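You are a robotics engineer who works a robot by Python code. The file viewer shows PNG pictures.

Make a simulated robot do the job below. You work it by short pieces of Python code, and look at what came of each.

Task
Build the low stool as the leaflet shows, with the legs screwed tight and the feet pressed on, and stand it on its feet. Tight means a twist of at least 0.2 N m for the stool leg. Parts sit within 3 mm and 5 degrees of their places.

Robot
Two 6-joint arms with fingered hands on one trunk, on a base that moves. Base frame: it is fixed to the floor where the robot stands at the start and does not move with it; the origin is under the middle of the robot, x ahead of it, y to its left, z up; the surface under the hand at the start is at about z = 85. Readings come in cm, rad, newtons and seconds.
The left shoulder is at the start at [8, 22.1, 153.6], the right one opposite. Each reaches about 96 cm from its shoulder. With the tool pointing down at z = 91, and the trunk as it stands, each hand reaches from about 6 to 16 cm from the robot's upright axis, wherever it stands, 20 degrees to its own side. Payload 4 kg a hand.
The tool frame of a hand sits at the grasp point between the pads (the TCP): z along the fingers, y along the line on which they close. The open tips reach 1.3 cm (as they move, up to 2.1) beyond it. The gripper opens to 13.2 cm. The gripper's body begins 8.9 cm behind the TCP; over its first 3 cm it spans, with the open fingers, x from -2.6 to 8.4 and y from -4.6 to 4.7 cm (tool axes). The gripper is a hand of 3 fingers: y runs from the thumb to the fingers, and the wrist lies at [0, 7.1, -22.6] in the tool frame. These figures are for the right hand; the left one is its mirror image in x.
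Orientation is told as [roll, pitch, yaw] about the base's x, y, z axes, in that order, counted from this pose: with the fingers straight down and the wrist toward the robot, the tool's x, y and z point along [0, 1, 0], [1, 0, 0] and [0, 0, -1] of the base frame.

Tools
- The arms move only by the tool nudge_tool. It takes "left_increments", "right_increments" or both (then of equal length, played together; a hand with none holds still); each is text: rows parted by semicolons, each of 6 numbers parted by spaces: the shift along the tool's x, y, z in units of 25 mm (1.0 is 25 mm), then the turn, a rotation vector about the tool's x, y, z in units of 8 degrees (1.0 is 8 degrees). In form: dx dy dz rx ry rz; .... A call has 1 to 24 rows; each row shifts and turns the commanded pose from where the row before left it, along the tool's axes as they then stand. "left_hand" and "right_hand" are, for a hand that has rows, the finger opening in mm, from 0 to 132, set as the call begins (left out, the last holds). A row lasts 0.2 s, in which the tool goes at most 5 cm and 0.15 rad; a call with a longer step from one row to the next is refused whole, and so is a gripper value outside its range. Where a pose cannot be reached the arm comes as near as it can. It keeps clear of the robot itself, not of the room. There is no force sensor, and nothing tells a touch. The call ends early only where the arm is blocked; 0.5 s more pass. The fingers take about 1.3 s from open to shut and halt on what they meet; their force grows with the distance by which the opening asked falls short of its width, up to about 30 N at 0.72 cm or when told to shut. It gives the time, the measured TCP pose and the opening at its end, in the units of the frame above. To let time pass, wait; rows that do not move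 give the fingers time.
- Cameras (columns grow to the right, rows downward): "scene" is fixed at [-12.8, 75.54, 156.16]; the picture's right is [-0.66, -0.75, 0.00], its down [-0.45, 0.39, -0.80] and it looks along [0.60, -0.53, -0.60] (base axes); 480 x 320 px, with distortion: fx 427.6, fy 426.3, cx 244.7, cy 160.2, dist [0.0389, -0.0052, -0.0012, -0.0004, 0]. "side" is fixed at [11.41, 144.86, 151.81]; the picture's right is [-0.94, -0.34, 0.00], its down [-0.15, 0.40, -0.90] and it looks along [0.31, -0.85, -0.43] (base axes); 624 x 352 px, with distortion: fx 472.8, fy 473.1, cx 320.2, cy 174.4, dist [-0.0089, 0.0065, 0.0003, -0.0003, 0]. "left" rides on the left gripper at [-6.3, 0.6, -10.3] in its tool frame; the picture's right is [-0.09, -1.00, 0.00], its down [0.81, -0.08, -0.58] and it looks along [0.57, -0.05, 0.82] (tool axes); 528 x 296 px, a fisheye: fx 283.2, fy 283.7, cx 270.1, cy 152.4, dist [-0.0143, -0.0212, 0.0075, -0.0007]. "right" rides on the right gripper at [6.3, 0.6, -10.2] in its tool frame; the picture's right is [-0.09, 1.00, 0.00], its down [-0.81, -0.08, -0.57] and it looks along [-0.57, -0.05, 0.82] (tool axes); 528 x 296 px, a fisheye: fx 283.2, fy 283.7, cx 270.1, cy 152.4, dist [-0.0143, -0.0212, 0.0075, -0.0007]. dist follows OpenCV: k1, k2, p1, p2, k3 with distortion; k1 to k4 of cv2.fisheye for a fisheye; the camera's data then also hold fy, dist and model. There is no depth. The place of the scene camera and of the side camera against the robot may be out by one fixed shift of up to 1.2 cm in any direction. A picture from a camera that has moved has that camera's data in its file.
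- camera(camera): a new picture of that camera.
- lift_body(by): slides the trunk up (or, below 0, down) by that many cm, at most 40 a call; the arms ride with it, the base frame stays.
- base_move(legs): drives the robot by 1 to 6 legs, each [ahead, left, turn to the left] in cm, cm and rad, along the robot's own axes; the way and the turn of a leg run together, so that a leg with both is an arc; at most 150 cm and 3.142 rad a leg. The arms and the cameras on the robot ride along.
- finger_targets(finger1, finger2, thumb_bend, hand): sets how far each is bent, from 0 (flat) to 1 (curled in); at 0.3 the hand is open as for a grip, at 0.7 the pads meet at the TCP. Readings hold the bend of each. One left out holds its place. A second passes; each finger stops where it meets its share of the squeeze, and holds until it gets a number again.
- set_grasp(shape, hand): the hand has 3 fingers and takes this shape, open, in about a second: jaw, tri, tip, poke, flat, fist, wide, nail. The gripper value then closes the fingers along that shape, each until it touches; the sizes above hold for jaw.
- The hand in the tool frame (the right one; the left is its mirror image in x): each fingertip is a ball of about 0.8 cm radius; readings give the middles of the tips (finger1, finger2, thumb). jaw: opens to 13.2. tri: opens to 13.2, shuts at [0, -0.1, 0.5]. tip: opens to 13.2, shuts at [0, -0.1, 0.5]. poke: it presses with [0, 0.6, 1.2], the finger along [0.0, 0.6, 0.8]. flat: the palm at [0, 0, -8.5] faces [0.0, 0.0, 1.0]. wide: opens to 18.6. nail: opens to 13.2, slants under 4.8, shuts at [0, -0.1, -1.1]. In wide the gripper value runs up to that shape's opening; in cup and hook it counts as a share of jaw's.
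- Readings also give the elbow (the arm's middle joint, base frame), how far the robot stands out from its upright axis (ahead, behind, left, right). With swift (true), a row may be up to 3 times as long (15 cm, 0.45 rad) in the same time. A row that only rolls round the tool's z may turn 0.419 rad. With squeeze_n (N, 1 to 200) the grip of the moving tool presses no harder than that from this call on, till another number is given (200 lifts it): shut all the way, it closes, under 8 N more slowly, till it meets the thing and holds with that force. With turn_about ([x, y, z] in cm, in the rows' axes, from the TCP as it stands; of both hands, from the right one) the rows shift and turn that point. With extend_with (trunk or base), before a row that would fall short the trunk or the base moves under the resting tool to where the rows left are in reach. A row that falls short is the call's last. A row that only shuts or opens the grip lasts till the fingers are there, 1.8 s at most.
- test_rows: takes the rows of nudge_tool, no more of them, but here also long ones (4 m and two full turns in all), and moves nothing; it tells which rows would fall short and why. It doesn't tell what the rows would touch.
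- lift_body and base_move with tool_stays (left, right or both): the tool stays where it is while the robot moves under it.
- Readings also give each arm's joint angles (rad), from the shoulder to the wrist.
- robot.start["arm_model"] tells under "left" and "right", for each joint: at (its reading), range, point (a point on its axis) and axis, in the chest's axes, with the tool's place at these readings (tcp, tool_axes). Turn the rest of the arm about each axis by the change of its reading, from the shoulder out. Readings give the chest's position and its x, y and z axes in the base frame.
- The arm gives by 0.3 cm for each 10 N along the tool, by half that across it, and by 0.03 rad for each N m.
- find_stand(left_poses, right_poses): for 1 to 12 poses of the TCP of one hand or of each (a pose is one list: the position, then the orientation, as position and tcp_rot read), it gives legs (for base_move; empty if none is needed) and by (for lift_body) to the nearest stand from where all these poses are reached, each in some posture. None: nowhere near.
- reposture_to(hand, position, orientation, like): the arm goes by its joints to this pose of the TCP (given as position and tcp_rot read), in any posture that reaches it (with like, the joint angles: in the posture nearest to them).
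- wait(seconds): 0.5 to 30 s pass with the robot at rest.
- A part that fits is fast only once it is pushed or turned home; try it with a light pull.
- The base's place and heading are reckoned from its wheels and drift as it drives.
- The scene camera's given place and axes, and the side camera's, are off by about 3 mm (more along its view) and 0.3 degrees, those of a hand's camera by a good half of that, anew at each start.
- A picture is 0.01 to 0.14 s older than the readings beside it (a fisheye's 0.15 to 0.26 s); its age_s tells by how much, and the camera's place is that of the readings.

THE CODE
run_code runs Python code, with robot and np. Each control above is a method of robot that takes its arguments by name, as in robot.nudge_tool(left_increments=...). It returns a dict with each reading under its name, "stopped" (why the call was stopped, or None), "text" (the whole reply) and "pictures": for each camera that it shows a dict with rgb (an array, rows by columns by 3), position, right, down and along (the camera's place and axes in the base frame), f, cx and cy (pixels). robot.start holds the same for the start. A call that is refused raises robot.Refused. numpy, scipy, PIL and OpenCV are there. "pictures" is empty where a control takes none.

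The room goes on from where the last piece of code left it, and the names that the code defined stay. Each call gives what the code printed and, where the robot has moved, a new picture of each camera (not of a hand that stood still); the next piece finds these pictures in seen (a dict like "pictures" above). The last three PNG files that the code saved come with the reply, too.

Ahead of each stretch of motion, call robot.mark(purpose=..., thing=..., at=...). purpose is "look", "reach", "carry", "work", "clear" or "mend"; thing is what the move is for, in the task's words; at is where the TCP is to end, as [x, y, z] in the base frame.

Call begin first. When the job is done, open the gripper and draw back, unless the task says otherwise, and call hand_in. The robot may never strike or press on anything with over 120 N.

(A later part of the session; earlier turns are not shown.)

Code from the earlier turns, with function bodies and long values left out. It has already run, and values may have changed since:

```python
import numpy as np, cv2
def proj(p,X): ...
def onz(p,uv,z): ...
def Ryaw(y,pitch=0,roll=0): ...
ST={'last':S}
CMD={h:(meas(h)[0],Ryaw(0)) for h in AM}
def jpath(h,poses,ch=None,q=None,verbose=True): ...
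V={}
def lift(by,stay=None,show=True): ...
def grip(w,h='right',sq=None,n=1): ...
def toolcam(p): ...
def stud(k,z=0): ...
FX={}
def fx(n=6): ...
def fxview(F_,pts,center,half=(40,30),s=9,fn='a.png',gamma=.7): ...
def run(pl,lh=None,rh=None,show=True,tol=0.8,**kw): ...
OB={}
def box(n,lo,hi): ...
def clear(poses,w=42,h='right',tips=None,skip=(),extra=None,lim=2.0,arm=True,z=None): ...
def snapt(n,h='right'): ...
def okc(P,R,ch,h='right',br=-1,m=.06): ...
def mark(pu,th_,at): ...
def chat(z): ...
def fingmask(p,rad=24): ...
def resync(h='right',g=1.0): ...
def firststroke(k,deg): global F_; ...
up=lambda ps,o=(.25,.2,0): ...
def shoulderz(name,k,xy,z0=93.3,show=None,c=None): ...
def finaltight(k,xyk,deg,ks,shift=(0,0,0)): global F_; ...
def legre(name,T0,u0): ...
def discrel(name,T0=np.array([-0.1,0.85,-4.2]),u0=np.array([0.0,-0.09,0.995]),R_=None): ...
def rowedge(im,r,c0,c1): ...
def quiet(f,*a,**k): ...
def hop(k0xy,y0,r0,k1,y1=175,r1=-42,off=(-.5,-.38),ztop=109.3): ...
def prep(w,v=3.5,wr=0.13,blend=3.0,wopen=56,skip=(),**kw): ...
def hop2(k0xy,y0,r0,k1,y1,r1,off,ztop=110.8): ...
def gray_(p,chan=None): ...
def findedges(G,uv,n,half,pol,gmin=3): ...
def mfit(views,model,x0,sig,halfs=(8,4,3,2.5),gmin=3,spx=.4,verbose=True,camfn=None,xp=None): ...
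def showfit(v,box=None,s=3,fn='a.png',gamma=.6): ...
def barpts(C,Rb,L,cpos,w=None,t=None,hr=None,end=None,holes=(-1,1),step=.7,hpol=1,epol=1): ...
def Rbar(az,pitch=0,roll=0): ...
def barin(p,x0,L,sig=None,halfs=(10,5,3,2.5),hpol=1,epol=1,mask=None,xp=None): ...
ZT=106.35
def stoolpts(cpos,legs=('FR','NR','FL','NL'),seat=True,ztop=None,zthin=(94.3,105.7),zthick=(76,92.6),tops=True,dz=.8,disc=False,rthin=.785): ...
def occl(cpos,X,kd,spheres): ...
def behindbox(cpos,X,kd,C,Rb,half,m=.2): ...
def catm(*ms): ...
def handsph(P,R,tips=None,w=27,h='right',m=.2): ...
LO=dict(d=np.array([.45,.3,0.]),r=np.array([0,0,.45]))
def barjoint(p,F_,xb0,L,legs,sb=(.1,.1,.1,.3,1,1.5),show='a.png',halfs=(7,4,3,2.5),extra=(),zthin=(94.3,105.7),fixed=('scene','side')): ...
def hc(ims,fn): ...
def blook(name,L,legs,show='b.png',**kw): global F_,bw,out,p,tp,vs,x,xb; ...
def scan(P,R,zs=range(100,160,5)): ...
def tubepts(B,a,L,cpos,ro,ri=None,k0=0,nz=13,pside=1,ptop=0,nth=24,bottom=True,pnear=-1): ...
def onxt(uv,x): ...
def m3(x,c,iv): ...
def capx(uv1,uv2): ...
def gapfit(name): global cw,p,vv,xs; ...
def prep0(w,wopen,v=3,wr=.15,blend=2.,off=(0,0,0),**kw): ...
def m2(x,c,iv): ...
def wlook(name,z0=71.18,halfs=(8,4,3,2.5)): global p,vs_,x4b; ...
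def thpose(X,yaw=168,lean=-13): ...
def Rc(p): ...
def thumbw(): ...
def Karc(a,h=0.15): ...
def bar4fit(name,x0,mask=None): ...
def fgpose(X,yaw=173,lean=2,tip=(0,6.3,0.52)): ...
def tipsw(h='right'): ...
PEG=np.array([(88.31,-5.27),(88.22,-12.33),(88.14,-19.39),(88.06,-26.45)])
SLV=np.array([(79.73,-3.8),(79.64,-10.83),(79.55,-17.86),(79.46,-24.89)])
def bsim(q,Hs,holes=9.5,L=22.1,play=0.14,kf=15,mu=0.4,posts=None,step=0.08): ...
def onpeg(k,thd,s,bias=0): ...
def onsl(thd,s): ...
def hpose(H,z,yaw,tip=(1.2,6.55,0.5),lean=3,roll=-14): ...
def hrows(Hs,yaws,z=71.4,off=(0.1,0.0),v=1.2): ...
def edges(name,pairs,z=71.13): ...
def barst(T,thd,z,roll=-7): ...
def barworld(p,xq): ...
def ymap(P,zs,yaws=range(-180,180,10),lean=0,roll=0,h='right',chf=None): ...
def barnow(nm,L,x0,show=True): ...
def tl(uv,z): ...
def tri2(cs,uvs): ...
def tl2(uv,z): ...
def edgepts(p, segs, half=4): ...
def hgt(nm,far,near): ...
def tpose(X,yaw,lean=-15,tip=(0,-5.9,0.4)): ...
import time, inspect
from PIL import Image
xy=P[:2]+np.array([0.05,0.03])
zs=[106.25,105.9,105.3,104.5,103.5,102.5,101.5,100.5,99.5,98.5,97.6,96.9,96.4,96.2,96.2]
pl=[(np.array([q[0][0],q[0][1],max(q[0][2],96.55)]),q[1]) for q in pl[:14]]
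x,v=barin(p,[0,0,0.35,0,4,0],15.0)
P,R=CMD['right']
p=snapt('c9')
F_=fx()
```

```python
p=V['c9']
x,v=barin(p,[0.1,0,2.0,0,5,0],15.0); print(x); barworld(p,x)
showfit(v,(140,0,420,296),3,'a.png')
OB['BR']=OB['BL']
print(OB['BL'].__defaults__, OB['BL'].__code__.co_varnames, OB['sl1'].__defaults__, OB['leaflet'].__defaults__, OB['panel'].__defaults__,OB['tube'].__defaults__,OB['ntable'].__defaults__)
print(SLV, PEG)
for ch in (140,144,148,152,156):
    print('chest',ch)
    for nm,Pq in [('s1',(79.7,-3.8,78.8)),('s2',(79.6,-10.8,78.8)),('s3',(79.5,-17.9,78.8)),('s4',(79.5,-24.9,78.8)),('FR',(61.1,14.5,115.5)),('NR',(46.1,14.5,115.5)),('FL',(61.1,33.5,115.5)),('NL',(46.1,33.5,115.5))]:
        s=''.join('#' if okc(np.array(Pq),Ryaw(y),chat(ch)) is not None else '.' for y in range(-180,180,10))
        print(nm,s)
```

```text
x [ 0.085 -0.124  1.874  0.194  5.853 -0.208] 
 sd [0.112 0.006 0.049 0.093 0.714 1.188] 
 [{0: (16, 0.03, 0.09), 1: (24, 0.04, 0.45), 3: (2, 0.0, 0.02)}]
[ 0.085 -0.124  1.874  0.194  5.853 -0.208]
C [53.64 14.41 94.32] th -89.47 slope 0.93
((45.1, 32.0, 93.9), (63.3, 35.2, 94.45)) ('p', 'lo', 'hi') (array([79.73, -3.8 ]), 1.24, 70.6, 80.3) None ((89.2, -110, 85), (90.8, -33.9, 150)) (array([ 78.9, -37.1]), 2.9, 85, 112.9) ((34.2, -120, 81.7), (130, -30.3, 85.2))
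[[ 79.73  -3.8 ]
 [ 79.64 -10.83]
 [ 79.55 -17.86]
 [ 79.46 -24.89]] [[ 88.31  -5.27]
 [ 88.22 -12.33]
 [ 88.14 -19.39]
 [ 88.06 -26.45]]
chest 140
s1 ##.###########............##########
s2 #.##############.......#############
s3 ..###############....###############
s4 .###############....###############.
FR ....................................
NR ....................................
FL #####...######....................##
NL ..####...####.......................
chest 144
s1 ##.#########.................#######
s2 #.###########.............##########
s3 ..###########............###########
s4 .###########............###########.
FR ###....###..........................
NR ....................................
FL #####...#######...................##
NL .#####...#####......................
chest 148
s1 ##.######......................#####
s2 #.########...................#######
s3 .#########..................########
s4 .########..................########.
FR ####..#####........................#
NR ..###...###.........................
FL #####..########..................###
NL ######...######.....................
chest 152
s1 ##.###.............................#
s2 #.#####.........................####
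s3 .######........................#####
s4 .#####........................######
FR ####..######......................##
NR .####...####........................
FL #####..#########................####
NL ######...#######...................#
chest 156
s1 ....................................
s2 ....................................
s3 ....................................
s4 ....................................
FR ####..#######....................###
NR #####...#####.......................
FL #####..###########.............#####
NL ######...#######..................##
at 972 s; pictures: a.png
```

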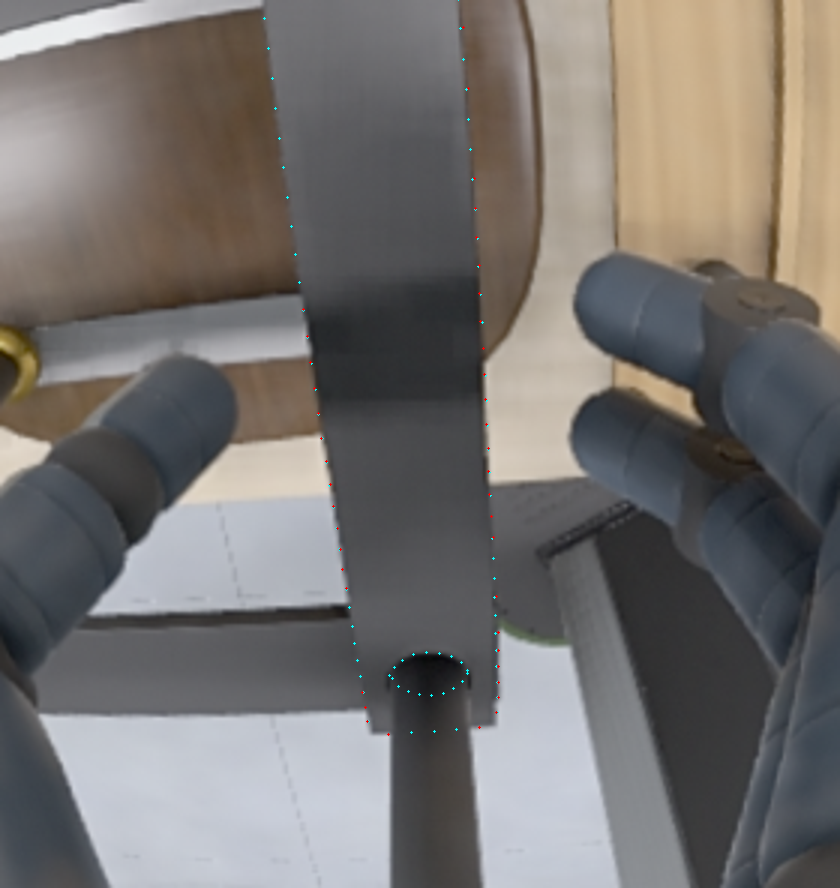

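```python
box('BR',(45.1,13.1,93.9),(63.3,16.3,94.45))
for ch in (148,149,150):
    print('chest',ch)
    for nm,Pq in [('s1',(79.7,-3.8,78.5)),('s2',(79.6,-10.8,78.5)),('s3',(79.5,-17.9,78.5)),('s4',(79.5,-24.9,78.5)),('FR',(61.1,14.5,115.8)),('NR',(46.1,14.5,115.8)),('FL',(61.1,33.5,115.8)),('NL',(46.1,33.5,115.8)),('FR',(61.1,14.5,102)),('NR',(46.1,14.5,102)),('FL',(61.1,33.5,102)),('NL',(46.1,33.5,102))]:
        ys=[y for y in range(-175,-20,5) if okc(np.array(Pq),Ryaw(y),chat(ch),m=0.08) is not None]
        print(nm,Pq[2],ys)
```

```text
chest 148
s1 78.5 [-175, -170, -155, -150, -145, -140, -135, -130, -125, -120, -115, -110, -105, -100, -95]
s2 78.5 [-160, -155, -150, -145, -140, -135, -130, -125, -120, -115, -110, -105, -100, -95, -90]
s3 78.5 [-170, -165, -160, -155, -150, -145, -140, -135, -130, -125, -120, -115, -110, -105, -100, -95, -90]
s4 78.5 [-175, -170, -165, -160, -155, -150, -145, -140, -135, -130, -125, -120, -115, -110, -105, -100, -95]
FR 115.8 [-175, -170, -165, -160, -155, -115, -110, -105, -100, -95, -90, -85, -80]
NR 115.8 [-150, -145, -140, -100, -95, -90]
FL 115.8 [-175, -170, -165, -160, -155, -150, -145, -140, -105, -100, -95, -90, -85, -80, -75, -70, -65, -60, -55, -50, -45, -40, -35]
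NL 115.8 [-175, -170, -165, -160, -155, -150, -145, -140, -135, -130, -95, -90, -85, -80, -75, -70, -65, -60, -55, -50, -45, -40]
FR 102 [-175, -170, -165, -160, -155, -150, -120, -115, -110, -105, -100, -95, -90, -85, -80, -75, -70, -65, -60, -55, -50]
NR 102 [-175, -170, -165, -160, -155, -150, -145, -140, -135, -105, -100, -95, -90, -85, -80, -75, -70, -65, -60, -55, -50, -45]
FL 102 [-175, -170, -165, -160, -155, -150, -145, -140, -135, -110, -105, -100, -95, -90, -85, -80, -75, -70, -65, -60, -55, -50, -45, -40, -35, -30, -25]
NL 102 [-175, -170, -165, -160, -155, -150, -145, -140, -135, -130, -125, -95, -90, -85, -80, -75, -70, -65, -60, -55, -50, -45, -40, -35, -30, -25]
chest 149
s1 78.5 [-175, -170, -155, -150, -145, -140, -135, -130, -125, -120, -115, -110, -105]
s2 78.5 [-160, -155, -150, -145, -140, -135, -130, -125, -120, -115, -110, -105, -100, -95]
s3 78.5 [-170, -165, -160, -155, -150, -145, -140, -135, -130, -125, -120, -115, -110, -105, -100, -95]
s4 78.5 [-175, -170, -165, -160, -155, -150, -145, -140, -135, -130, -125, -120, -115, -110, -105]
FR 115.8 [-175, -170, -165, -160, -155, -115, -110, -105, -100, -95, -90, -85, -80]
NR 115.8 [-160, -155, -150, -145, -140, -100, -95, -90, -85, -80]
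FL 115.8 [-175, -170, -165, -160, -155, -150, -145, -140, -105, -100, -95, -90, -85, -80, -75, -70, -65, -60, -55, -50, -45, -40, -35]
NL 115.8 [-175, -170, -165, -160, -155, -150, -145, -140, -135, -130, -95, -90, -85, -80, -75, -70, -65, -60, -55, -50, -45, -40]
FR 102 [-175, -170, -165, -160, -155, -150, -120, -115, -110, -105, -100, -95, -90, -85, -80, -75, -70, -65, -60, -55, -50]
NR 102 [-175, -170, -165, -160, -155, -150, -145, -140, -135, -105, -100, -95, -90, -85, -80, -75, -70, -65, -60, -55, -50, -45]
FL 102 [-175, -170, -165, -160, -155, -150, -145, -140, -135, -110, -105, -100, -95, -90, -85, -80, -75, -70, -65, -60, -55, -50, -45, -40, -35, -30, -25]
NL 102 [-175, -170, -165, -160, -155, -150, -145, -140, -135, -130, -125, -95, -90, -85, -80, -75, -70, -65, -60, -55, -50, -45, -40, -35, -30, -25]
chest 150
s1 78.5 [-175, -170, -155, -150, -145, -140, -135, -130, -125, -120, -115, -110]
s2 78.5 [-160, -155, -150, -145, -140, -135, -130, -125, -120, -115, -110, -105]
s3 78.5 [-170, -165, -160, -155, -150, -145, -140, -135, -130, -125, -120, -115, -110, -105]
s4 78.5 [-175, -170, -165, -160, -155, -150, -145, -140, -135, -130, -125, -120, -115, -110]
FR 115.8 [-175, -170, -165, -160, -155, -115, -110, -105, -100, -95, -90, -85, -80, -75]
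NR 115.8 [-160, -155, -150, -145, -140, -100, -95, -90, -85, -80, -75]
FL 115.8 [-175, -170, -165, -160, -155, -150, -145, -140, -105, -100, -95, -90, -85, -80, -75, -70, -65, -60, -55, -50, -45, -40, -35]
NL 115.8 [-175, -170, -165, -160, -155, -150, -145, -140, -135, -130, -125, -95, -90, -85, -80, -75, -70, -65, -60, -55, -50, -45, -40, -35]
FR 102 [-175, -170, -165, -160, -155, -150, -120, -115, -110, -105, -100, -95, -90, -85, -80, -75, -70, -65, -60, -55, -50, -45]
NR 102 [-175, -170, -165, -160, -155, -150, -145, -140, -135, -105, -100, -95, -90, -85, -80, -75, -70, -65, -60, -55, -50, -45, -40]
FL 102 [-175, -170, -165, -160, -155, -150, -145, -140, -135, -110, -105, -100, -95, -90, -85, -80, -75, -70, -65, -60, -55, -50, -45, -40, -35, -30, -25]
NL 102 [-175, -170, -165, -160, -155, -150, -145, -140, -135, -130, -125, -95, -90, -85, -80, -75, -70, -65, -60, -55, -50, -45, -40, -35, -30, -25]
at 972 s; pictures: none, as the robot has not moved
```

```python
mark('reach','sleeve',[79.7,-3.8,78.5])
r=lift(2.5,show=False)
P,R=CMD['right']
w=[(np.array([54.5,8.0,101.0]),Ryaw(-93,0,3)),(np.array([66,0.0,97]),Ryaw(-112)),(np.array([78.5,-3.7,87]),Ryaw(-125)),(np.array([79.73,-3.8,82.6]),Ryaw(-125))]
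pl=prep0(w,44,v=3.5,wr=0.13,blend=4)
```

```text
rows 14
clear: [('sl1', (1.77, 41, (0.0, -3.1, 0.4)))]
right n 14 min margin 0.51 maxstep 0.16 bad [] qend [ 0.293  0.42   0.     0.935  0.588 -0.893  2.137]
 arm: []
at 973 s; pictures: scene, right, left, side
```

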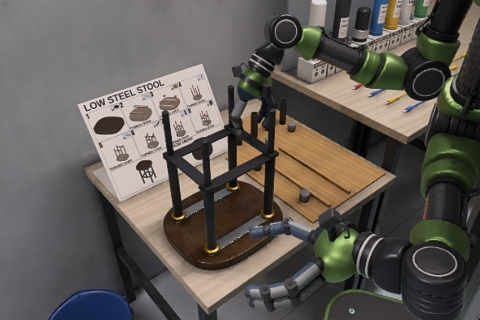

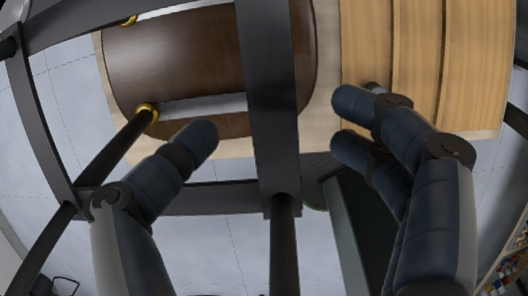

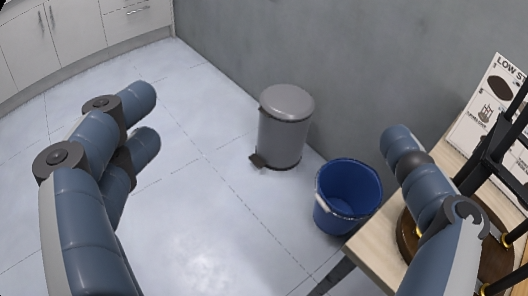

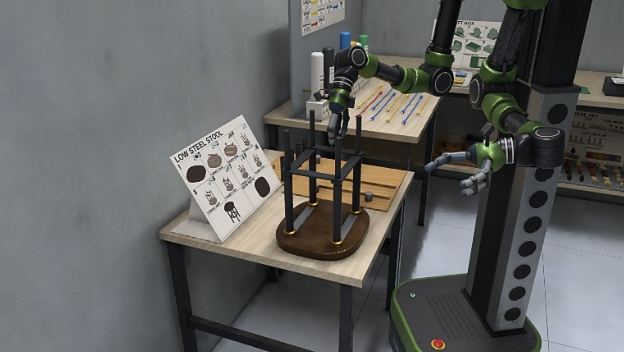

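```python
r=run({'right':pl+[pl[-1]]},rh=44)
p=snapt('s1a')
import dis,io
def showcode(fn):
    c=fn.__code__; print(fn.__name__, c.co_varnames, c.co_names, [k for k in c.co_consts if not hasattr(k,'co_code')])
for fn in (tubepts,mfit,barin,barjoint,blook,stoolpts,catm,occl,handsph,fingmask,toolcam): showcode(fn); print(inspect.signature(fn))
```

```text
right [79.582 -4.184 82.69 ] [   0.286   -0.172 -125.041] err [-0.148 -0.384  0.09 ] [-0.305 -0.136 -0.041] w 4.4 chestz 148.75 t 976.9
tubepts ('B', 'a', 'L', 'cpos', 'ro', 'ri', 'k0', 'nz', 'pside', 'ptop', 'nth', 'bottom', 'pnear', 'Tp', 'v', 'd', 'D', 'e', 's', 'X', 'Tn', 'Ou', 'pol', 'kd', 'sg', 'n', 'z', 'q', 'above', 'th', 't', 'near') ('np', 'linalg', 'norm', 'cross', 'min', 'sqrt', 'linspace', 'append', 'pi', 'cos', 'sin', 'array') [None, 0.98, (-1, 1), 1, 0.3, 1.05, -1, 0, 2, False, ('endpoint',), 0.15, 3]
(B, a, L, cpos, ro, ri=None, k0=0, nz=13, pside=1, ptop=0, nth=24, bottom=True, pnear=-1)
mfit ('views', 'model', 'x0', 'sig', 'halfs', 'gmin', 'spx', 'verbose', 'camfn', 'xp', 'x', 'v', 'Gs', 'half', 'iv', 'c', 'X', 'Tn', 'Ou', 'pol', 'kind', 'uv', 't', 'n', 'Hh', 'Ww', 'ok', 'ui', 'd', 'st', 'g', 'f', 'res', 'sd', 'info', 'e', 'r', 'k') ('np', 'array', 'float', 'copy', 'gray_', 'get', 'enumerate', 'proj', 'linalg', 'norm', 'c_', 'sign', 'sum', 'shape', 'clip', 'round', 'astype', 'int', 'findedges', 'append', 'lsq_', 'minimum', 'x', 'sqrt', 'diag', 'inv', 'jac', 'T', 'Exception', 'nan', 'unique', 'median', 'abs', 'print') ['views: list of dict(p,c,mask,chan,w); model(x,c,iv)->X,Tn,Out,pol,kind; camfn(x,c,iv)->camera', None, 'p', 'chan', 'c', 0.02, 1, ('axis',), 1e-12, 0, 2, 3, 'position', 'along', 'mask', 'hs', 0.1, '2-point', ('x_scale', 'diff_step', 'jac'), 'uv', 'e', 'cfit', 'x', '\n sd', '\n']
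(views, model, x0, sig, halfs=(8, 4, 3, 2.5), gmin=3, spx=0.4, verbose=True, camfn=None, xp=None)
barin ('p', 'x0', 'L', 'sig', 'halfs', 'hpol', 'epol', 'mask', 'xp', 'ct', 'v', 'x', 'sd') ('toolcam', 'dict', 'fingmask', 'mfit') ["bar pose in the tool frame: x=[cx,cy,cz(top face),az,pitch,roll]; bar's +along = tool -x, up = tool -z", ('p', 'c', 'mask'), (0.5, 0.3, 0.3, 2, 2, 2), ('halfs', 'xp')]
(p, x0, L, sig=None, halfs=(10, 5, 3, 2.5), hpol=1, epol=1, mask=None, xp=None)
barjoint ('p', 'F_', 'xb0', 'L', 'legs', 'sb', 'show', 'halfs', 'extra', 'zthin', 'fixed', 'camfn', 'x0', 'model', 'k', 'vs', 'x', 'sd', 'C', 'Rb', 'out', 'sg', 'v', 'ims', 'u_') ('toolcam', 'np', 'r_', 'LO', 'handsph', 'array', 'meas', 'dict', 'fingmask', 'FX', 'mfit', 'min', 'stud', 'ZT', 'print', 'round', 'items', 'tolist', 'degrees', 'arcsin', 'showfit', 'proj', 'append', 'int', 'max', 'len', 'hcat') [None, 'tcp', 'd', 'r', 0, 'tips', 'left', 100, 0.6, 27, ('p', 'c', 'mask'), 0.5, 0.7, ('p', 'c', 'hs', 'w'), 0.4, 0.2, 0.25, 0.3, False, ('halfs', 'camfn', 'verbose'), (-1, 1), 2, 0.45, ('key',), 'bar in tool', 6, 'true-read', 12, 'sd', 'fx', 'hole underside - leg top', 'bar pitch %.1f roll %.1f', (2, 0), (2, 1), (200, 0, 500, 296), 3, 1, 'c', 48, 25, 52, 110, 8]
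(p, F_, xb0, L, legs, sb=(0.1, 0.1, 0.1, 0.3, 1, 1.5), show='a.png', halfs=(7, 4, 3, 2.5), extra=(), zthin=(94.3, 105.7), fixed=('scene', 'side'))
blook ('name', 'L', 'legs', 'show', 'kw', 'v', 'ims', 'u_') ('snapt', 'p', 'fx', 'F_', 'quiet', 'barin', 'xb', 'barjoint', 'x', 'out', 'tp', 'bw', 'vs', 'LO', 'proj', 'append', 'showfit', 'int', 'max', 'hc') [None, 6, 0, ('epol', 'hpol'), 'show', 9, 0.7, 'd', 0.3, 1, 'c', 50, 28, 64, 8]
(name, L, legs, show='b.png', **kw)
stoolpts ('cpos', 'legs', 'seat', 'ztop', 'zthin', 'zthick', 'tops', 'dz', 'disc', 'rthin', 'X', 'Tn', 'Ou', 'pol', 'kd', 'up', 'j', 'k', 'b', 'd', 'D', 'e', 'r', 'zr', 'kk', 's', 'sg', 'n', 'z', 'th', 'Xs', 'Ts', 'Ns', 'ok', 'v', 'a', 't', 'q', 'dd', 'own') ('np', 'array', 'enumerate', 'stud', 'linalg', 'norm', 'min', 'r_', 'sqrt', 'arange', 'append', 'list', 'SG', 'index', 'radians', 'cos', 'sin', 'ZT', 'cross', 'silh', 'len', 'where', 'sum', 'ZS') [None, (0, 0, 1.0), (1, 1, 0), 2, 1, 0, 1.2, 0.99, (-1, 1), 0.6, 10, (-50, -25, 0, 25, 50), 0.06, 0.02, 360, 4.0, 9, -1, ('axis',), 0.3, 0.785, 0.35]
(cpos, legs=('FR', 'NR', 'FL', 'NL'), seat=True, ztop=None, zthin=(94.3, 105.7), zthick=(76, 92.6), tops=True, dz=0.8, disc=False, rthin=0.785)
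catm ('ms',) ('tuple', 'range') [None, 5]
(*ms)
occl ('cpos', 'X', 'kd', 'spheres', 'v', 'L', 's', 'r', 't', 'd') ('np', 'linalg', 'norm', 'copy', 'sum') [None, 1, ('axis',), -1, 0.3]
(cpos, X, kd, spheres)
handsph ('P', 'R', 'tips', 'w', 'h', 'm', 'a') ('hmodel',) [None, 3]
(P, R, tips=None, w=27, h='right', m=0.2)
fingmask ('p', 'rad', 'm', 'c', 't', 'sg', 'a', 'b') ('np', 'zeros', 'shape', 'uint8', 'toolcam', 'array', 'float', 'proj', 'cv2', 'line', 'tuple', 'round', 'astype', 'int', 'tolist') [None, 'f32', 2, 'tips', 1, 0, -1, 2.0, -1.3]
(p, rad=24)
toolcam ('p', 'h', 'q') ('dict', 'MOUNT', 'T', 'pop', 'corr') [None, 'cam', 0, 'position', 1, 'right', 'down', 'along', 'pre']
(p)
at 977 s; pictures: scene, right, side
```

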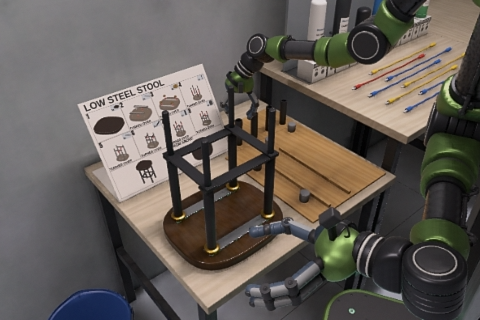

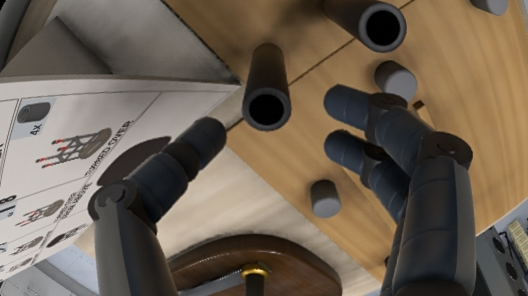

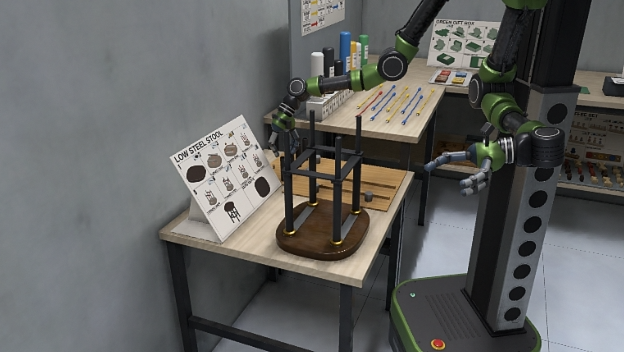

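```python
def slvgeo(x,L=9.62):
    Tp=np.array([x[0],x[1],x[2]])
    dn=np.array([np.tan(np.radians(x[3])),np.tan(np.radians(x[4])),1.0]); dn/=np.linalg.norm(dn)
    return Tp,Tp+L*dn,-dn
def slvin(p,x0,sig=(0.5,0.5,0.4,2,2),halfs=(8,4,3,2.5),L=9.62,ro=1.24,ri=0.87,xp=None,verbose=True,**kw):
    ct=toolcam(p)
    def model(x,c,iv):
        Tp,B,a=slvgeo(x,L)
        return tubepts(B,a,L,np.array(c['position']),ro,ri,**kw)
    v=dict(p=p,c=ct,mask=fingmask(p))
    out=mfit([v],model,x0,sig,halfs=halfs,xp=xp,verbose=verbose)
    return out[0],v
p=V['s1a']
x,v=slvin(p,[0,0,2.4,0,0])
P,R=p['tcp']; Tp,B,a=slvgeo(x); print('top',P+R@Tp,'bot',P+R@B)
showfit(v,(200,20,340,160),8,'a.png')
```

```text
x [ 0.077 -0.391  2.375 -0.023 -0.073] 
 sd [0.018 0.005 0.034 0.108 0.072] 
 [{0: (26, 0.02, 0.08), 1: (24, -0.02, 0.15), 2: (24, -0.03, 0.13), 3: (9, -0.02, 0.12)}]
top [79.875 -3.921 80.314] bot [79.902 -3.96  70.694]
at 977 s; pictures: a.png
```

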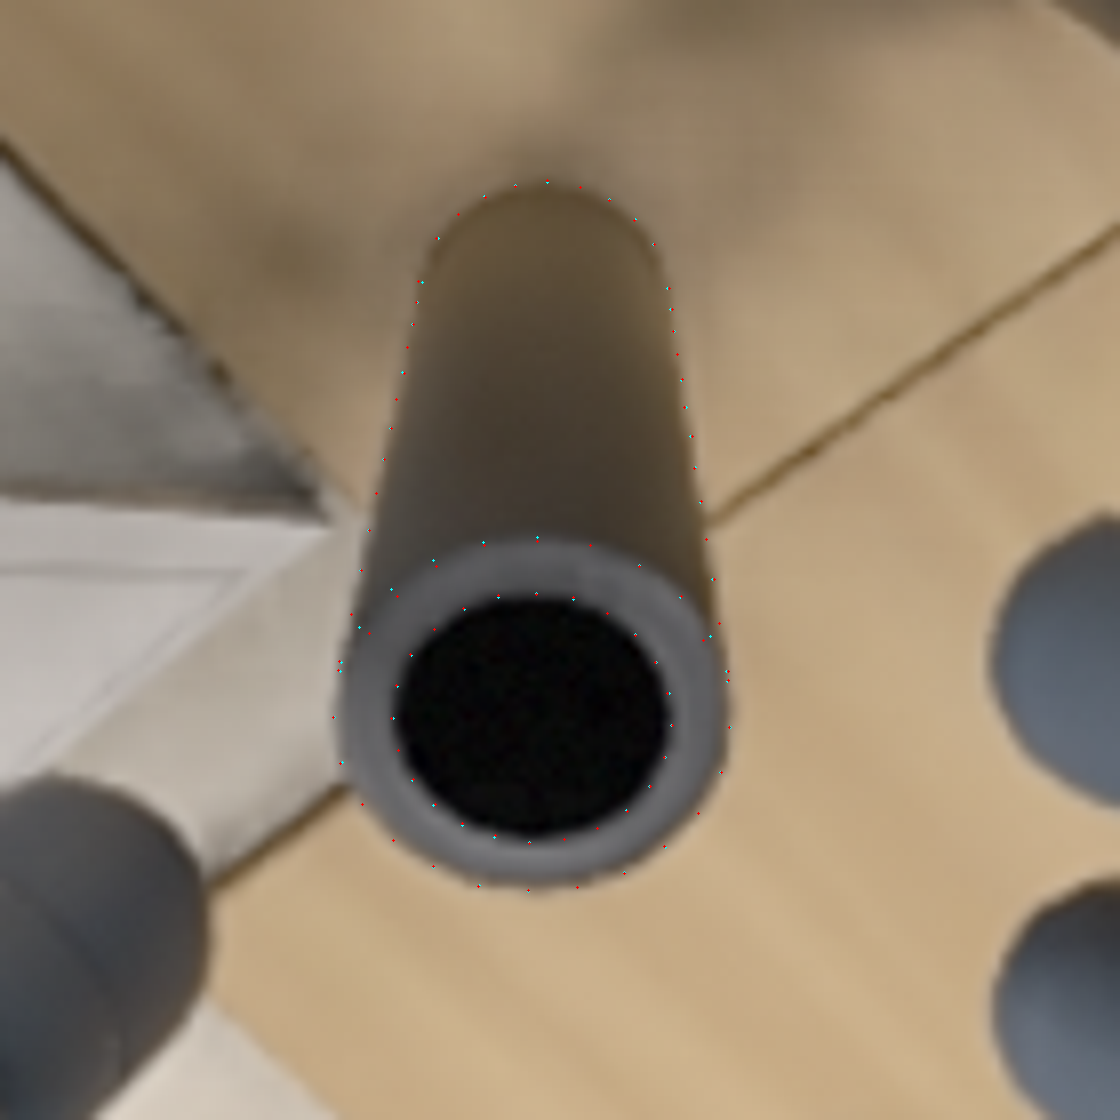

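```python
P,R=CMD['right']; Rm=V['s1a']['tcp'][1]
d=Rm@np.array([x[0]-0.0,x[1]-0.15,0]); d[2]=0
T=P+d+np.array([0,0,-(x[2]+1.8)])
pl=[(P+d*0.7+np.array([0,0,-0.7]),R),(P+d+np.array([0,0,-2.0]),R),(T+np.array([0,0,0.9]),R),(T+np.array([0,0,0.2]),R),(T,R)]
print(clear(pl,44,'right',lim=1.5))
r=run({'right':pl})
grip(0,'right',sq=14)
p=snapt('s1b'); print(p['tcp'][0],p['tips'],ST['last']['right_width'])
x,v=slvin(p,[0,0.15,-1.8,0,0])
showfit(v,(180,20,380,250),5,'a.png')
```

```text
clear: [('sl1', (0.66, 4, (-1.2, 3.1, 0.5))), ('sl2', (1.11, 4, (1.2, 4.4, -2.0))), ('leaflet', (1.11, 4, (0.0, -3.1, 0.4)))]
{'sl1': (0.66, 4, (-1.2, 3.1, 0.5)), 'sl2': (1.11, 4, (1.2, 4.4, -2.0)), 'leaflet': (1.11, 4, (0.0, -3.1, 0.4))}
right [80.    -3.533 78.48 ] [   0.286   -0.172 -125.041] err [-0.104 -0.132  0.055] [-0.305 -0.136 -0.041] w 4.4 chestz 149.08 t 978.1
right [80.    -3.513 78.5  ] [   0.286   -0.172 -125.041] err [-0.104 -0.112  0.075] [-0.305 -0.136 -0.041] w 1.75 chestz 149.08 t 979.9
tips [[1.21, 2.07, 0.55], [-1.22, 1.51, 0.49], [-0.05, -1.71, 0.44]] bend [0.63, 0.66, 0.65]
[80.    -3.513 78.5  ] [[1.21, 2.07, 0.55], [-1.22, 1.51, 0.49], [-0.05, -1.71, 0.44]] 1.75
x [ 0.243  0.117 -1.719 -0.441  0.472] 
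 sd [0.018 0.007 0.025 0.096 0.07 ] 
 [{0: (16, -0.03, 0.1), 1: (13, 0.04, 0.12), 2: (15, -0.04, 0.11), 3: (9, 0.02, 0.11)}]
at 980 s; pictures: scene, right, side, a.png
```

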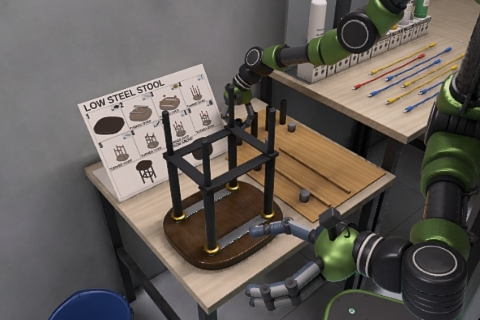

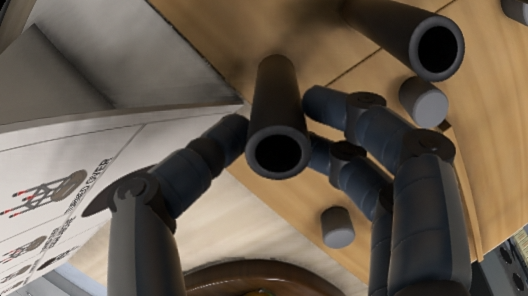

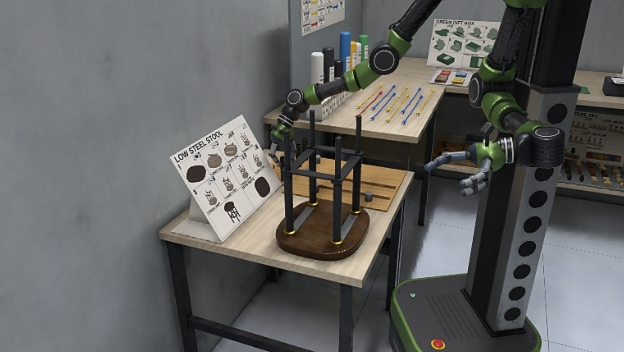

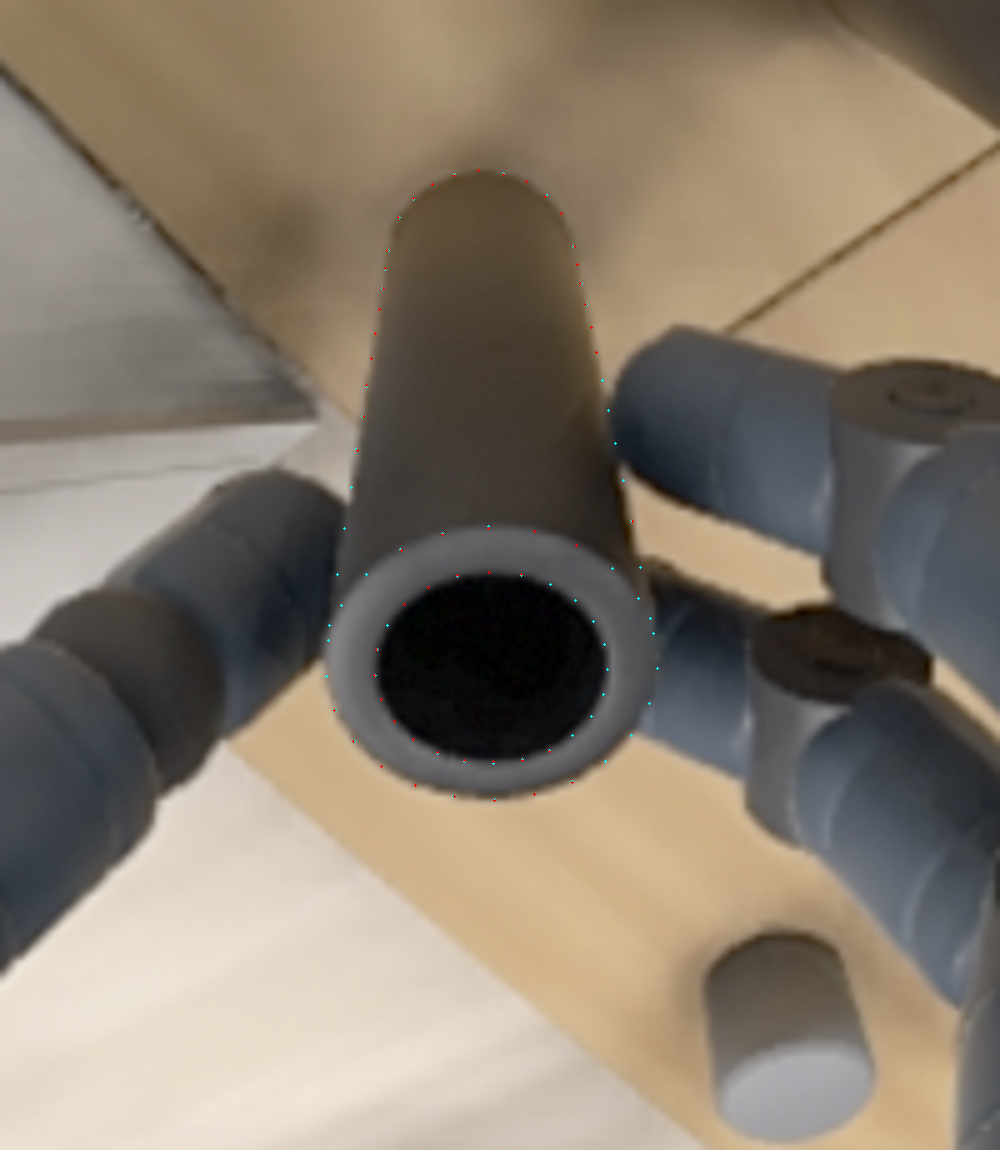

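```python
xs=x.copy()
def legtop(k,dz=0): return np.array([*stud(k,0)[:2],ZT+dz])
def slvpose(k,xs,yaw,gap,d=None):
    Tp,B,a=slvgeo(xs)
    Rn=Ryaw(yaw)
    # rotate so that sleeve axis is vertical
    aw=Rn@a; ax=np.cross(aw,[0,0,1.0]); 
    from scipy.spatial.transform import Rotation as Rot_
    Rn=Rot_.from_rotvec(ax).as_matrix()@Rn
    d=LO['d'] if d is None else d
    return (legtop(k,gap)-d-Rn@B,Rn)
del OB['sl1']
LO['d']=np.array([0.65,0.22,0.15])
Pq,Rq=slvpose('FL',xs,-85,1.3)
P,R=CMD['right']
mark('carry','sleeve',list(np.round(Pq-np.array([0,0,13]),1)))
w=[(P+np.array([0,0,6.0]),R),(np.array([75,3,101]),Ryaw(-115)),(np.array([67,22,116]),Ryaw(-95)),(Pq+np.array([0.8,-1.8,1.0]),Rq),(Pq+np.array([0,0,0.3]),Rq)]
pl=prep0(w,25,v=3.2,wr=0.13,blend=3)
for q in pl: print(np.round(q[0],1))
print(type(FX), FX.keys() if isinstance(FX,dict) else FX)
print({k:v for k,v in FX['scene'].items() if k not in('rgb','f32')})
F_=fx(); print({k:v for k,v in F_['scene'].items() if k not in('rgb','f32')})
```

```text
rows 22
clear: [('sl2', (1.56, 0, (1.2, 3.8, -1.7))), ('leaflet', (1.89, 0, (0.0, -2.1, 0.4)))]
right n 22 min margin 0.35 maxstep 0.15 bad [] qend [-0.411  0.73   0.     1.383  0.445 -1.548  2.527]
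 arm: []
[80.1 -3.4 80. ]
[80.1 -3.4 82.6]
[79.7 -2.9 85.6]
[78.9 -1.9 88.4]
[78.  -0.8 91.1]
[77.2  0.3 93.9]
[76.3  1.3 96.7]
[75.5  2.4 99.4]
[ 74.5   4.1 101.8]
[ 73.6   6.4 103.7]
[ 72.6   8.7 105.5]
[ 71.7  10.9 107.3]
[ 70.7  13.2 109.1]
[ 69.7  15.5 110.9]
[ 68.8  17.8 112.7]
[ 67.8  20.1 114.5]
[ 66.6  22.6 115.8]
[ 65.2  25.3 116.1]
[ 63.7  28.  116.2]
[ 62.3  30.6 116.3]
[ 61.3  32.5 116.1]
[ 60.8  33.6 115.7]
<class 'dict'> dict_keys(['scene', 'side'])
{'position': array([-12.982,  74.863, 155.294]), 'right': array([-0.659, -0.752,  0.   ]), 'down': array([-0.453,  0.396, -0.799]), 'along': array([ 0.601, -0.526, -0.602]), 'f': 427.6, 'cx': 244.7, 'cy': 160.2, 'fy': 426.3, 'dist': array([ 0.039, -0.005, -0.001, -0.   ,  0.   ]), 'model': 'radial', 'age_s': 0.125, 'cam': 'scene'}
{'position': array([-12.8 ,  75.54, 156.16]), 'right': array([-0.662, -0.75 ,  0.   ]), 'down': array([-0.447,  0.395, -0.803]), 'along': array([ 0.602, -0.531, -0.596]), 'f': 427.6, 'cx': 244.7, 'cy': 160.2, 'fy': 426.3, 'dist': array([ 0.039, -0.005, -0.001, -0.   ,  0.   ]), 'model': 'radial', 'age_s': 0.125}
at 980 s; pictures: none, as the robot has not moved
```

```python
r=run({'right':pl+[pl[-1]]},rh=0,squeeze_n=16)
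from scipy.spatial.transform import Rotation as Rot_
def camtrue(ct,P,R):
    c=dict(ct)
    c['position']=P+R@np.array(ct['position'])
    for k in ('right','down','along'): c[k]=R@np.array(ct[k])
    return c
def slook(name,leg,xs0,L=9.62,ro=1.24,ri=0.87,halfs=(5,3,2.5,2),show='b.png',new=True,upd_=True,zth=(94.9,105.7),legs=('FR','NR','FL','NL'),done=()):
    p=snapt(name) if new else V[name]
    F_=fx()
    xs_,v0=slvin(p,xs0,sig=(0.3,0.3,0.3,2,2),L=L,ro=ro,ri=ri,verbose=False,halfs=(6,4,3,2.5))
    ct=toolcam(p); P,R=p['tcp']
    def pose(x):
        return P+x[5:8], Rot_.from_rotvec(np.radians(x[8:11])).as_matrix()@R
    def camfn(x,c,iv):
        if iv==0:
            return camtrue(ct,*pose(x))
        c=dict(c); j=11+2*(iv-1); c['cx']=c['cx']+x[j]; c['cy']=c['cy']+x[j+1]; return c
    def model(x,c,iv):
        Pt,Rt=pose(x); Tp,B,a=slvgeo(x[:5],L)
        Bw=Pt+Rt@B; aw=Rt@a; cp=np.array(c['position'])
        m1=tubepts(Bw,aw,L,cp,ro,ri if iv==0 else None,k0=0,pside=1 if iv==0 else 0)
        m2=stoolpts(cp,legs=tuple(k for k in legs if k not in done),seat=False,zthin=zth)
        X,Tn,Ou,pol,kd=m2
        if len(X):
            sph=np.array([[*(Bw+aw*s),ro+0.15] for s in np.arange(0.6,L,0.6)])
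            kd=np.array(kd).copy()
            for s in sph:
                v=np.array(X)-cp; Ln=np.linalg.norm(v,axis=1); v=v/Ln[:,None]; t=v@(s[:3]-cp); dd=np.linalg.norm(s[:3]-cp-v*t[:,None],axis=1)
                kd[(dd<s[3])&(t<Ln)]=-1
            m2=(X,Tn,Ou,pol,kd)
        return catm(m1,m2)
    hs=handsph(P+LO['d'],R,p['tips'])
    views=[dict(p=p,c=camtrue(ct,P+LO['d'],R),mask=fingmask(p))]+[dict(p=F_[k],c=FX[k],hs=hs,w=0.7) for k in ('scene','side')]
    x0=np.r_[xs_,LO['d'],LO['r'],-0.3,-0.1,-0.26,0]
    sig=np.r_[0.05,0.05,0.08,0.3,0.3,0.3,0.3,0.25,0.3,0.3,0.4,0.3,0.3,0.3,0.3]
    x,sd=mfit(views,model,x0,sig,halfs=halfs,camfn=camfn,verbose=False)[:2]
    Pt,Rt=pose(x); Tp,B,a=slvgeo(x[:5],L); Bw=Pt+Rt@B; aw=Rt@a
    off=Bw-legtop(leg)
    print('in tool',np.round(x[:5],2),'true-read',np.round(x[5:11],2),'sd',np.round(sd[5:8],2),'fx',np.round(x[11:],2))
    print('bottom - leg top',np.round(off,2),'tilt deg (x,y)',np.round(np.degrees(aw[:2]),2))
    if upd_: LO['d']=0.3*LO['d']+0.7*x[5:8]
    if show:
        ims=[]
        for iv,v in enumerate(views):
            u=proj(v['cfit'],np.array([legtop(leg,0)]))[0]
            if iv==0: b=(180,0,380,200); s=4
            else: b=(int(u[0])-20,max(0,int(u[1])-45),int(u[0])+20,max(0,int(u[1])-45)+80); s=10
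            showfit(v,b,s,'t%d.png'%iv); ims.append(np.array(Image.open('t%d.png'%iv).convert('RGB')))
        H=max(i.shape[0] for i in ims)
        Image.fromarray(np.hstack([np.pad(i,((0,H-i.shape[0]),(0,0),(0,0))) for i in ims])).save(show)
        import os
        for iv in range(3): os.remove('t%d.png'%iv)
    return x,off,aw
x,off,aw=slook('s1c','FL',xs)
```

```text
right [ 60.813  33.667 115.42 ] [  0.401   0.401 -85.335] err [-0.03   0.052 -0.281] [-0.074  0.033 -0.337] w 1.55 chestz 148.99 t 985.7
Traceback (most recent call last):
  File "code508", line 55, in <module>
    x,off,aw=slook('s1c','FL',xs)
             ~~~~~^^^^^^^^^^^^^^^
  File "code508", line 37, in slook
    x,sd=mfit(views,model,x0,sig,halfs=halfs,camfn=camfn,verbose=False)[:2]
         ~~~~^^^^^^^^^^^^^^^^^^^^^^^^^^^^^^^^^^^^^^^^^^^^^^^^^^^^^^^^^^
  File "code322", line 33, in mfit
    d,st,g=findedges(Gs[iv],uv,n,half*v.get('hs',1),np.array(pol,float),gmin); ok&=g
           ~~~~~~~~~^^^^^^^^^^^^^^^^^^^^^^^^^^^^^^^^^^^^^^^^^^^^^^^^^^^^^^^^^
  File "code322", line 7, in findedges
    s=np.arange(-half-1.5,half+1.51,.25); t=np.c_[-n[:,1],n[:,0]]
                ^^^^^
TypeError: bad operand type for unary -: 'list'
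at 986 s; pictures: scene, right, side
```

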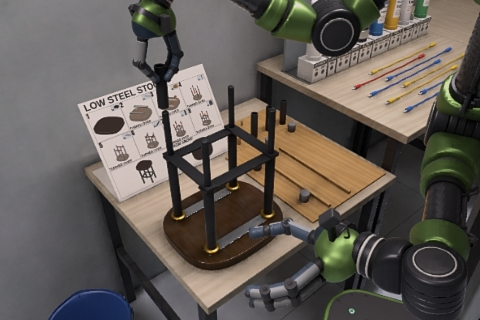

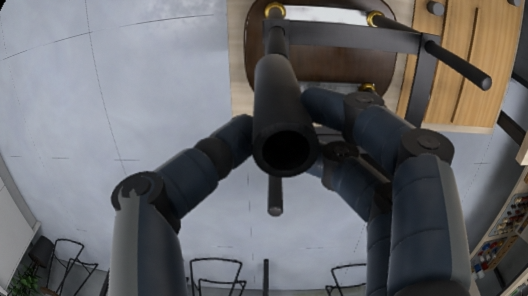

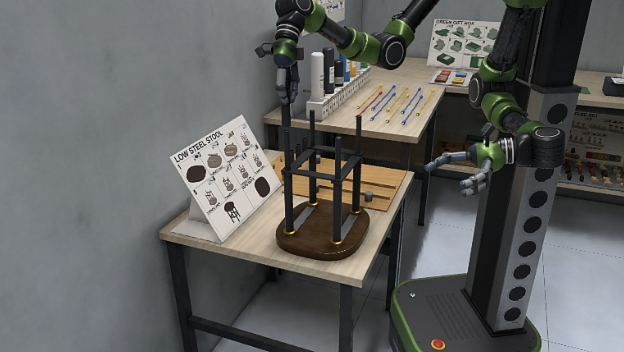

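```python
def slook(name,leg,xs0,L=9.62,ro=1.24,ri=0.87,halfs=(5,3,2.5,2),show='b.png',new=True,upd_=True,zth=(94.9,105.7),legs=('FR','NR','FL','NL'),done=(),hw=1.0):
    p=snapt(name) if new else V[name]
    F_=fx()
    xs_,v0=slvin(p,xs0,sig=(0.3,0.3,0.3,2,2),L=L,ro=ro,ri=ri,verbose=False,halfs=(6,4,3,2.5),pside=0)
    ct=toolcam(p); P,R=p['tcp']
    hsp=handsph(P+LO['d'],R,p['tips'])
    def pose(x):
        return P+x[5:8], Rot_.from_rotvec(np.radians(x[8:11])).as_matrix()@R
    def camfn(x,c,iv):
        if iv==0:
            return camtrue(ct,*pose(x))
        c=dict(c); j=11+2*(iv-1); c['cx']=c['cx']+x[j]; c['cy']=c['cy']+x[j+1]; return c
    def model(x,c,iv):
        Pt,Rt=pose(x); Tp,B,a=slvgeo(x[:5],L)
        Bw=Pt+Rt@B; aw=Rt@a; cp=np.array(c['position'])
        m1=tubepts(Bw,aw,L,cp,ro,ri if iv==0 else None,k0=0,pside=0)
        m2=stoolpts(cp,legs=tuple(k for k in legs if k not in done),seat=False,zthin=zth)
        X,Tn,Ou,pol,kd=m2
        kd=np.array(kd).copy()
        v=np.array(X)-cp; Ln=np.linalg.norm(v,axis=1); v=v/Ln[:,None]
        for s_ in np.arange(0.7,L,0.6):
            s=Bw+aw*s_; t=v@(s-cp); dd=np.linalg.norm(s-cp-v*t[:,None],axis=1)
            kd[(dd<ro+0.1)&(t<Ln)]=-1
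        m=catm(m1,(X,Tn,Ou,pol,kd))
        if iv>0: m=(*m[:4],occl(cp,m[0],m[4],hsp))
        return m
    views=[dict(p=p,c=camtrue(ct,P+LO['d'],R),mask=fingmask(p),w=hw)]+[dict(p=F_[k],c=FX[k],hs=0.5,w=0.7) for k in ('scene','side')]
    x0=np.r_[xs_,LO['d'],LO['r'],-0.3,-0.1,-0.26,0]
    sig=np.r_[0.1,0.1,0.12,0.6,0.6,0.3,0.3,0.25,0.3,0.3,0.4,0.3,0.3,0.3,0.3]
    x,sd=mfit(views,model,x0,sig,halfs=halfs,camfn=camfn,verbose=False)[:2]
    Pt,Rt=pose(x); Tp,B,a=slvgeo(x[:5],L); Bw=Pt+Rt@B; aw=Rt@a
    off=Bw-legtop(leg)
    print('hand only',np.round(xs_,2))
    print('in tool',np.round(x[:5],2),'true-read',np.round(x[5:11],2),'sd',np.round(sd[5:8],2),'fx',np.round(x[11:],2))
    print('bottom - leg top',np.round(off,2),'tilt deg (x,y)',np.round(np.degrees(aw[:2]),2))
    if upd_: LO['d']=0.3*LO['d']+0.7*x[5:8]
    if show:
        ims=[]
        for iv,v in enumerate(views):
            u=proj(v['cfit'],np.array([legtop(leg,0)]))[0]
            if iv==0: b=(190,0,390,200); s=4
            else: b=(int(u[0])-20,max(0,int(u[1])-45),int(u[0])+20,max(0,int(u[1])-45)+80); s=10
            showfit(v,b,s,'t%d.png'%iv); ims.append(np.array(Image.open('t%d.png'%iv).convert('RGB')))
        H=max(i.shape[0] for i in ims)
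        import os
        for iv in range(3): os.remove('t%d.png'%iv)
        Image.fromarray(np.hstack([np.pad(i,((0,H-i.shape[0]),(0,0),(0,0))) for i in ims])).save(show)
    return x,off,aw
print(V['s1c']['tips'])
x,off,aw=slook('s1c','FL',xs,new=False)
```

```text
[[1.23, 1.89, 0.48], [-1.14, 0.86, 0.44], [-0.03, -1.4, 0.34]]
hand only [ 0.49  0.12 -2.14 -0.97 -0.41]
in tool [ 0.3   0.12 -1.95 -0.15 -0.33] true-read [ 0.52  0.18  0.13  0.24 -0.04  0.32] sd [0.02 0.02 0.03] fx [1.31 0.69 0.83 0.32]
bottom - leg top [-0.07  0.17  1.54] tilt deg (x,y) [-0.23 -0.99]
at 986 s; pictures: b.png
```

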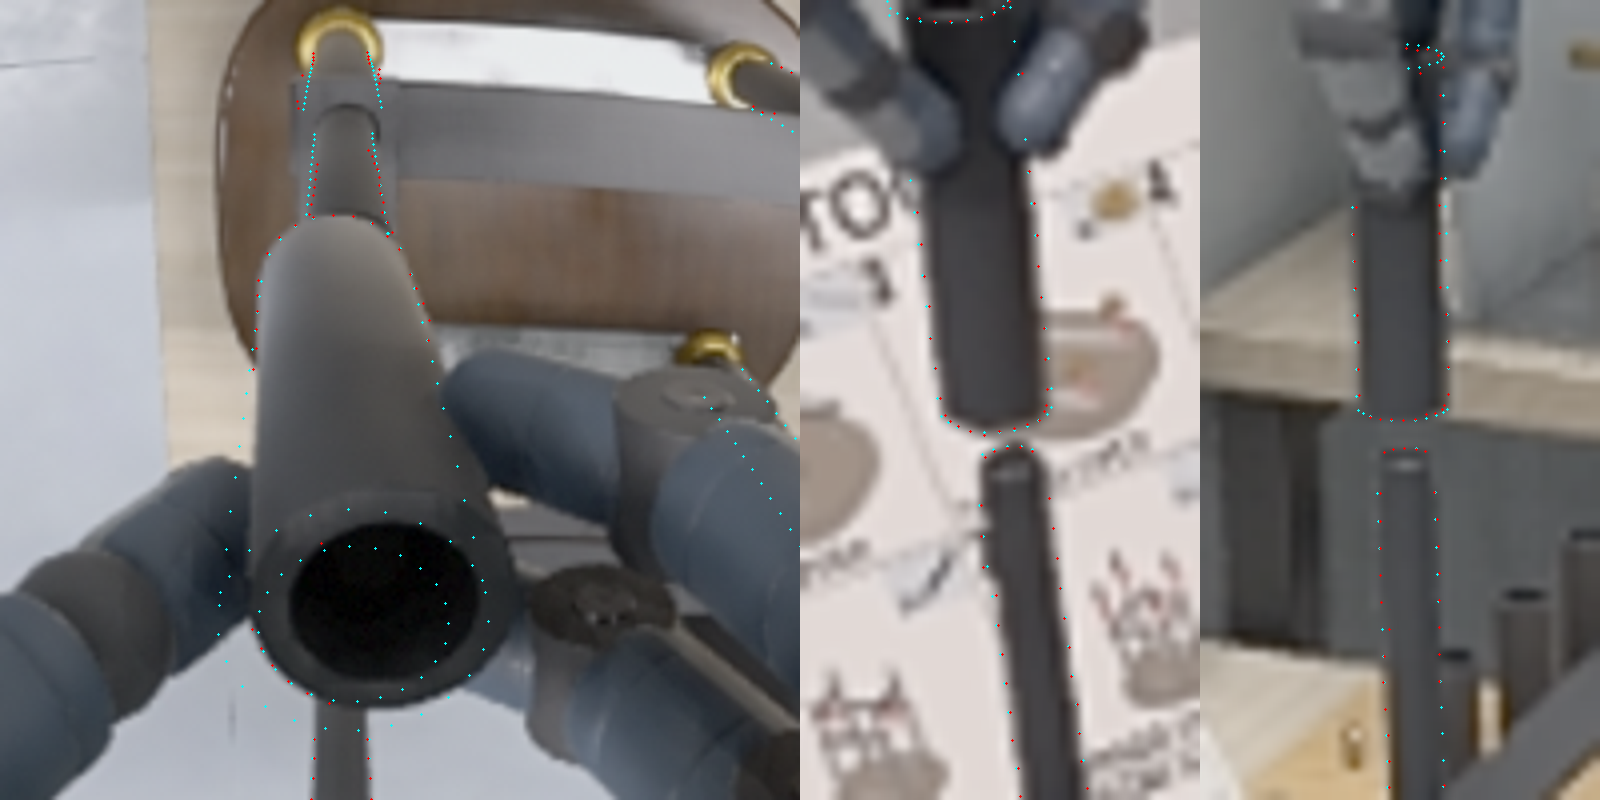

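```python
import cv2
def slvinit(p,xs0,box_=(230,90,340,220)):
    g=p['rgb'].astype(float).mean(2)
    sub=g[box_[1]:box_[3],box_[0]:box_[2]]
    th_=np.percentile(sub,3)+6
    m=(cv2.GaussianBlur(sub,(0,0),1.0)<th_).astype(np.uint8)
    m=cv2.morphologyEx(m,cv2.MORPH_OPEN,np.ones((7,7),np.uint8))
    n,lab,st,ce=cv2.connectedComponentsWithStats(m)
    ct=toolcam(p); u0=proj(ct,np.array([xs0[:3]]))[0]
    best=min(range(1,n),key=lambda i:np.linalg.norm(ce[i]+box_[:2]-u0)-0.02*st[i,4])
    u=ce[best]+box_[:2]
    X=onz(ct,u,xs0[2]); X=np.array(X).reshape(-1)
    print('hole px',u,st[best,4],X)
    return np.r_[X[0],X[1],xs0[2:]]
p=V['s1c']
x0=slvinit(p,xs)
for ty in (0,-2,-4):
    x0[4]=ty
    xx,v=slvin(p,x0,sig=(0.3,0.3,0.3,3,3),halfs=(6,4,3,2.5),pside=0)
showfit(v,(200,20,380,200),6,'a.png',gamma=0.45)
```

```text
hole px [285.592 149.607] 1399 [ 0.414  0.418 -1.719]
x [ 0.457  0.421 -1.847 -1.199 -2.341] 
 sd [0.032 0.009 0.042 0.152 0.085] 
 [{0: (16, 0.25, 0.32), 1: (7, -0.19, 0.19), 2: (8, -0.24, 0.24), 3: (9, -0.08, 0.08)}]
x [ 0.456  0.421 -1.845 -1.192 -2.341] 
 sd [0.032 0.009 0.042 0.152 0.085] 
 [{0: (16, 0.25, 0.32), 1: (7, -0.2, 0.2), 2: (8, -0.24, 0.24), 3: (9, -0.08, 0.08)}]
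x [ 0.458  0.422 -1.847 -1.201 -2.346] 
 sd [0.032 0.009 0.042 0.152 0.085] 
 [{0: (16, 0.25, 0.32), 1: (7, -0.19, 0.19), 2: (8, -0.25, 0.25), 3: (9, -0.08, 0.08)}]
at 986 s; pictures: a.png
```

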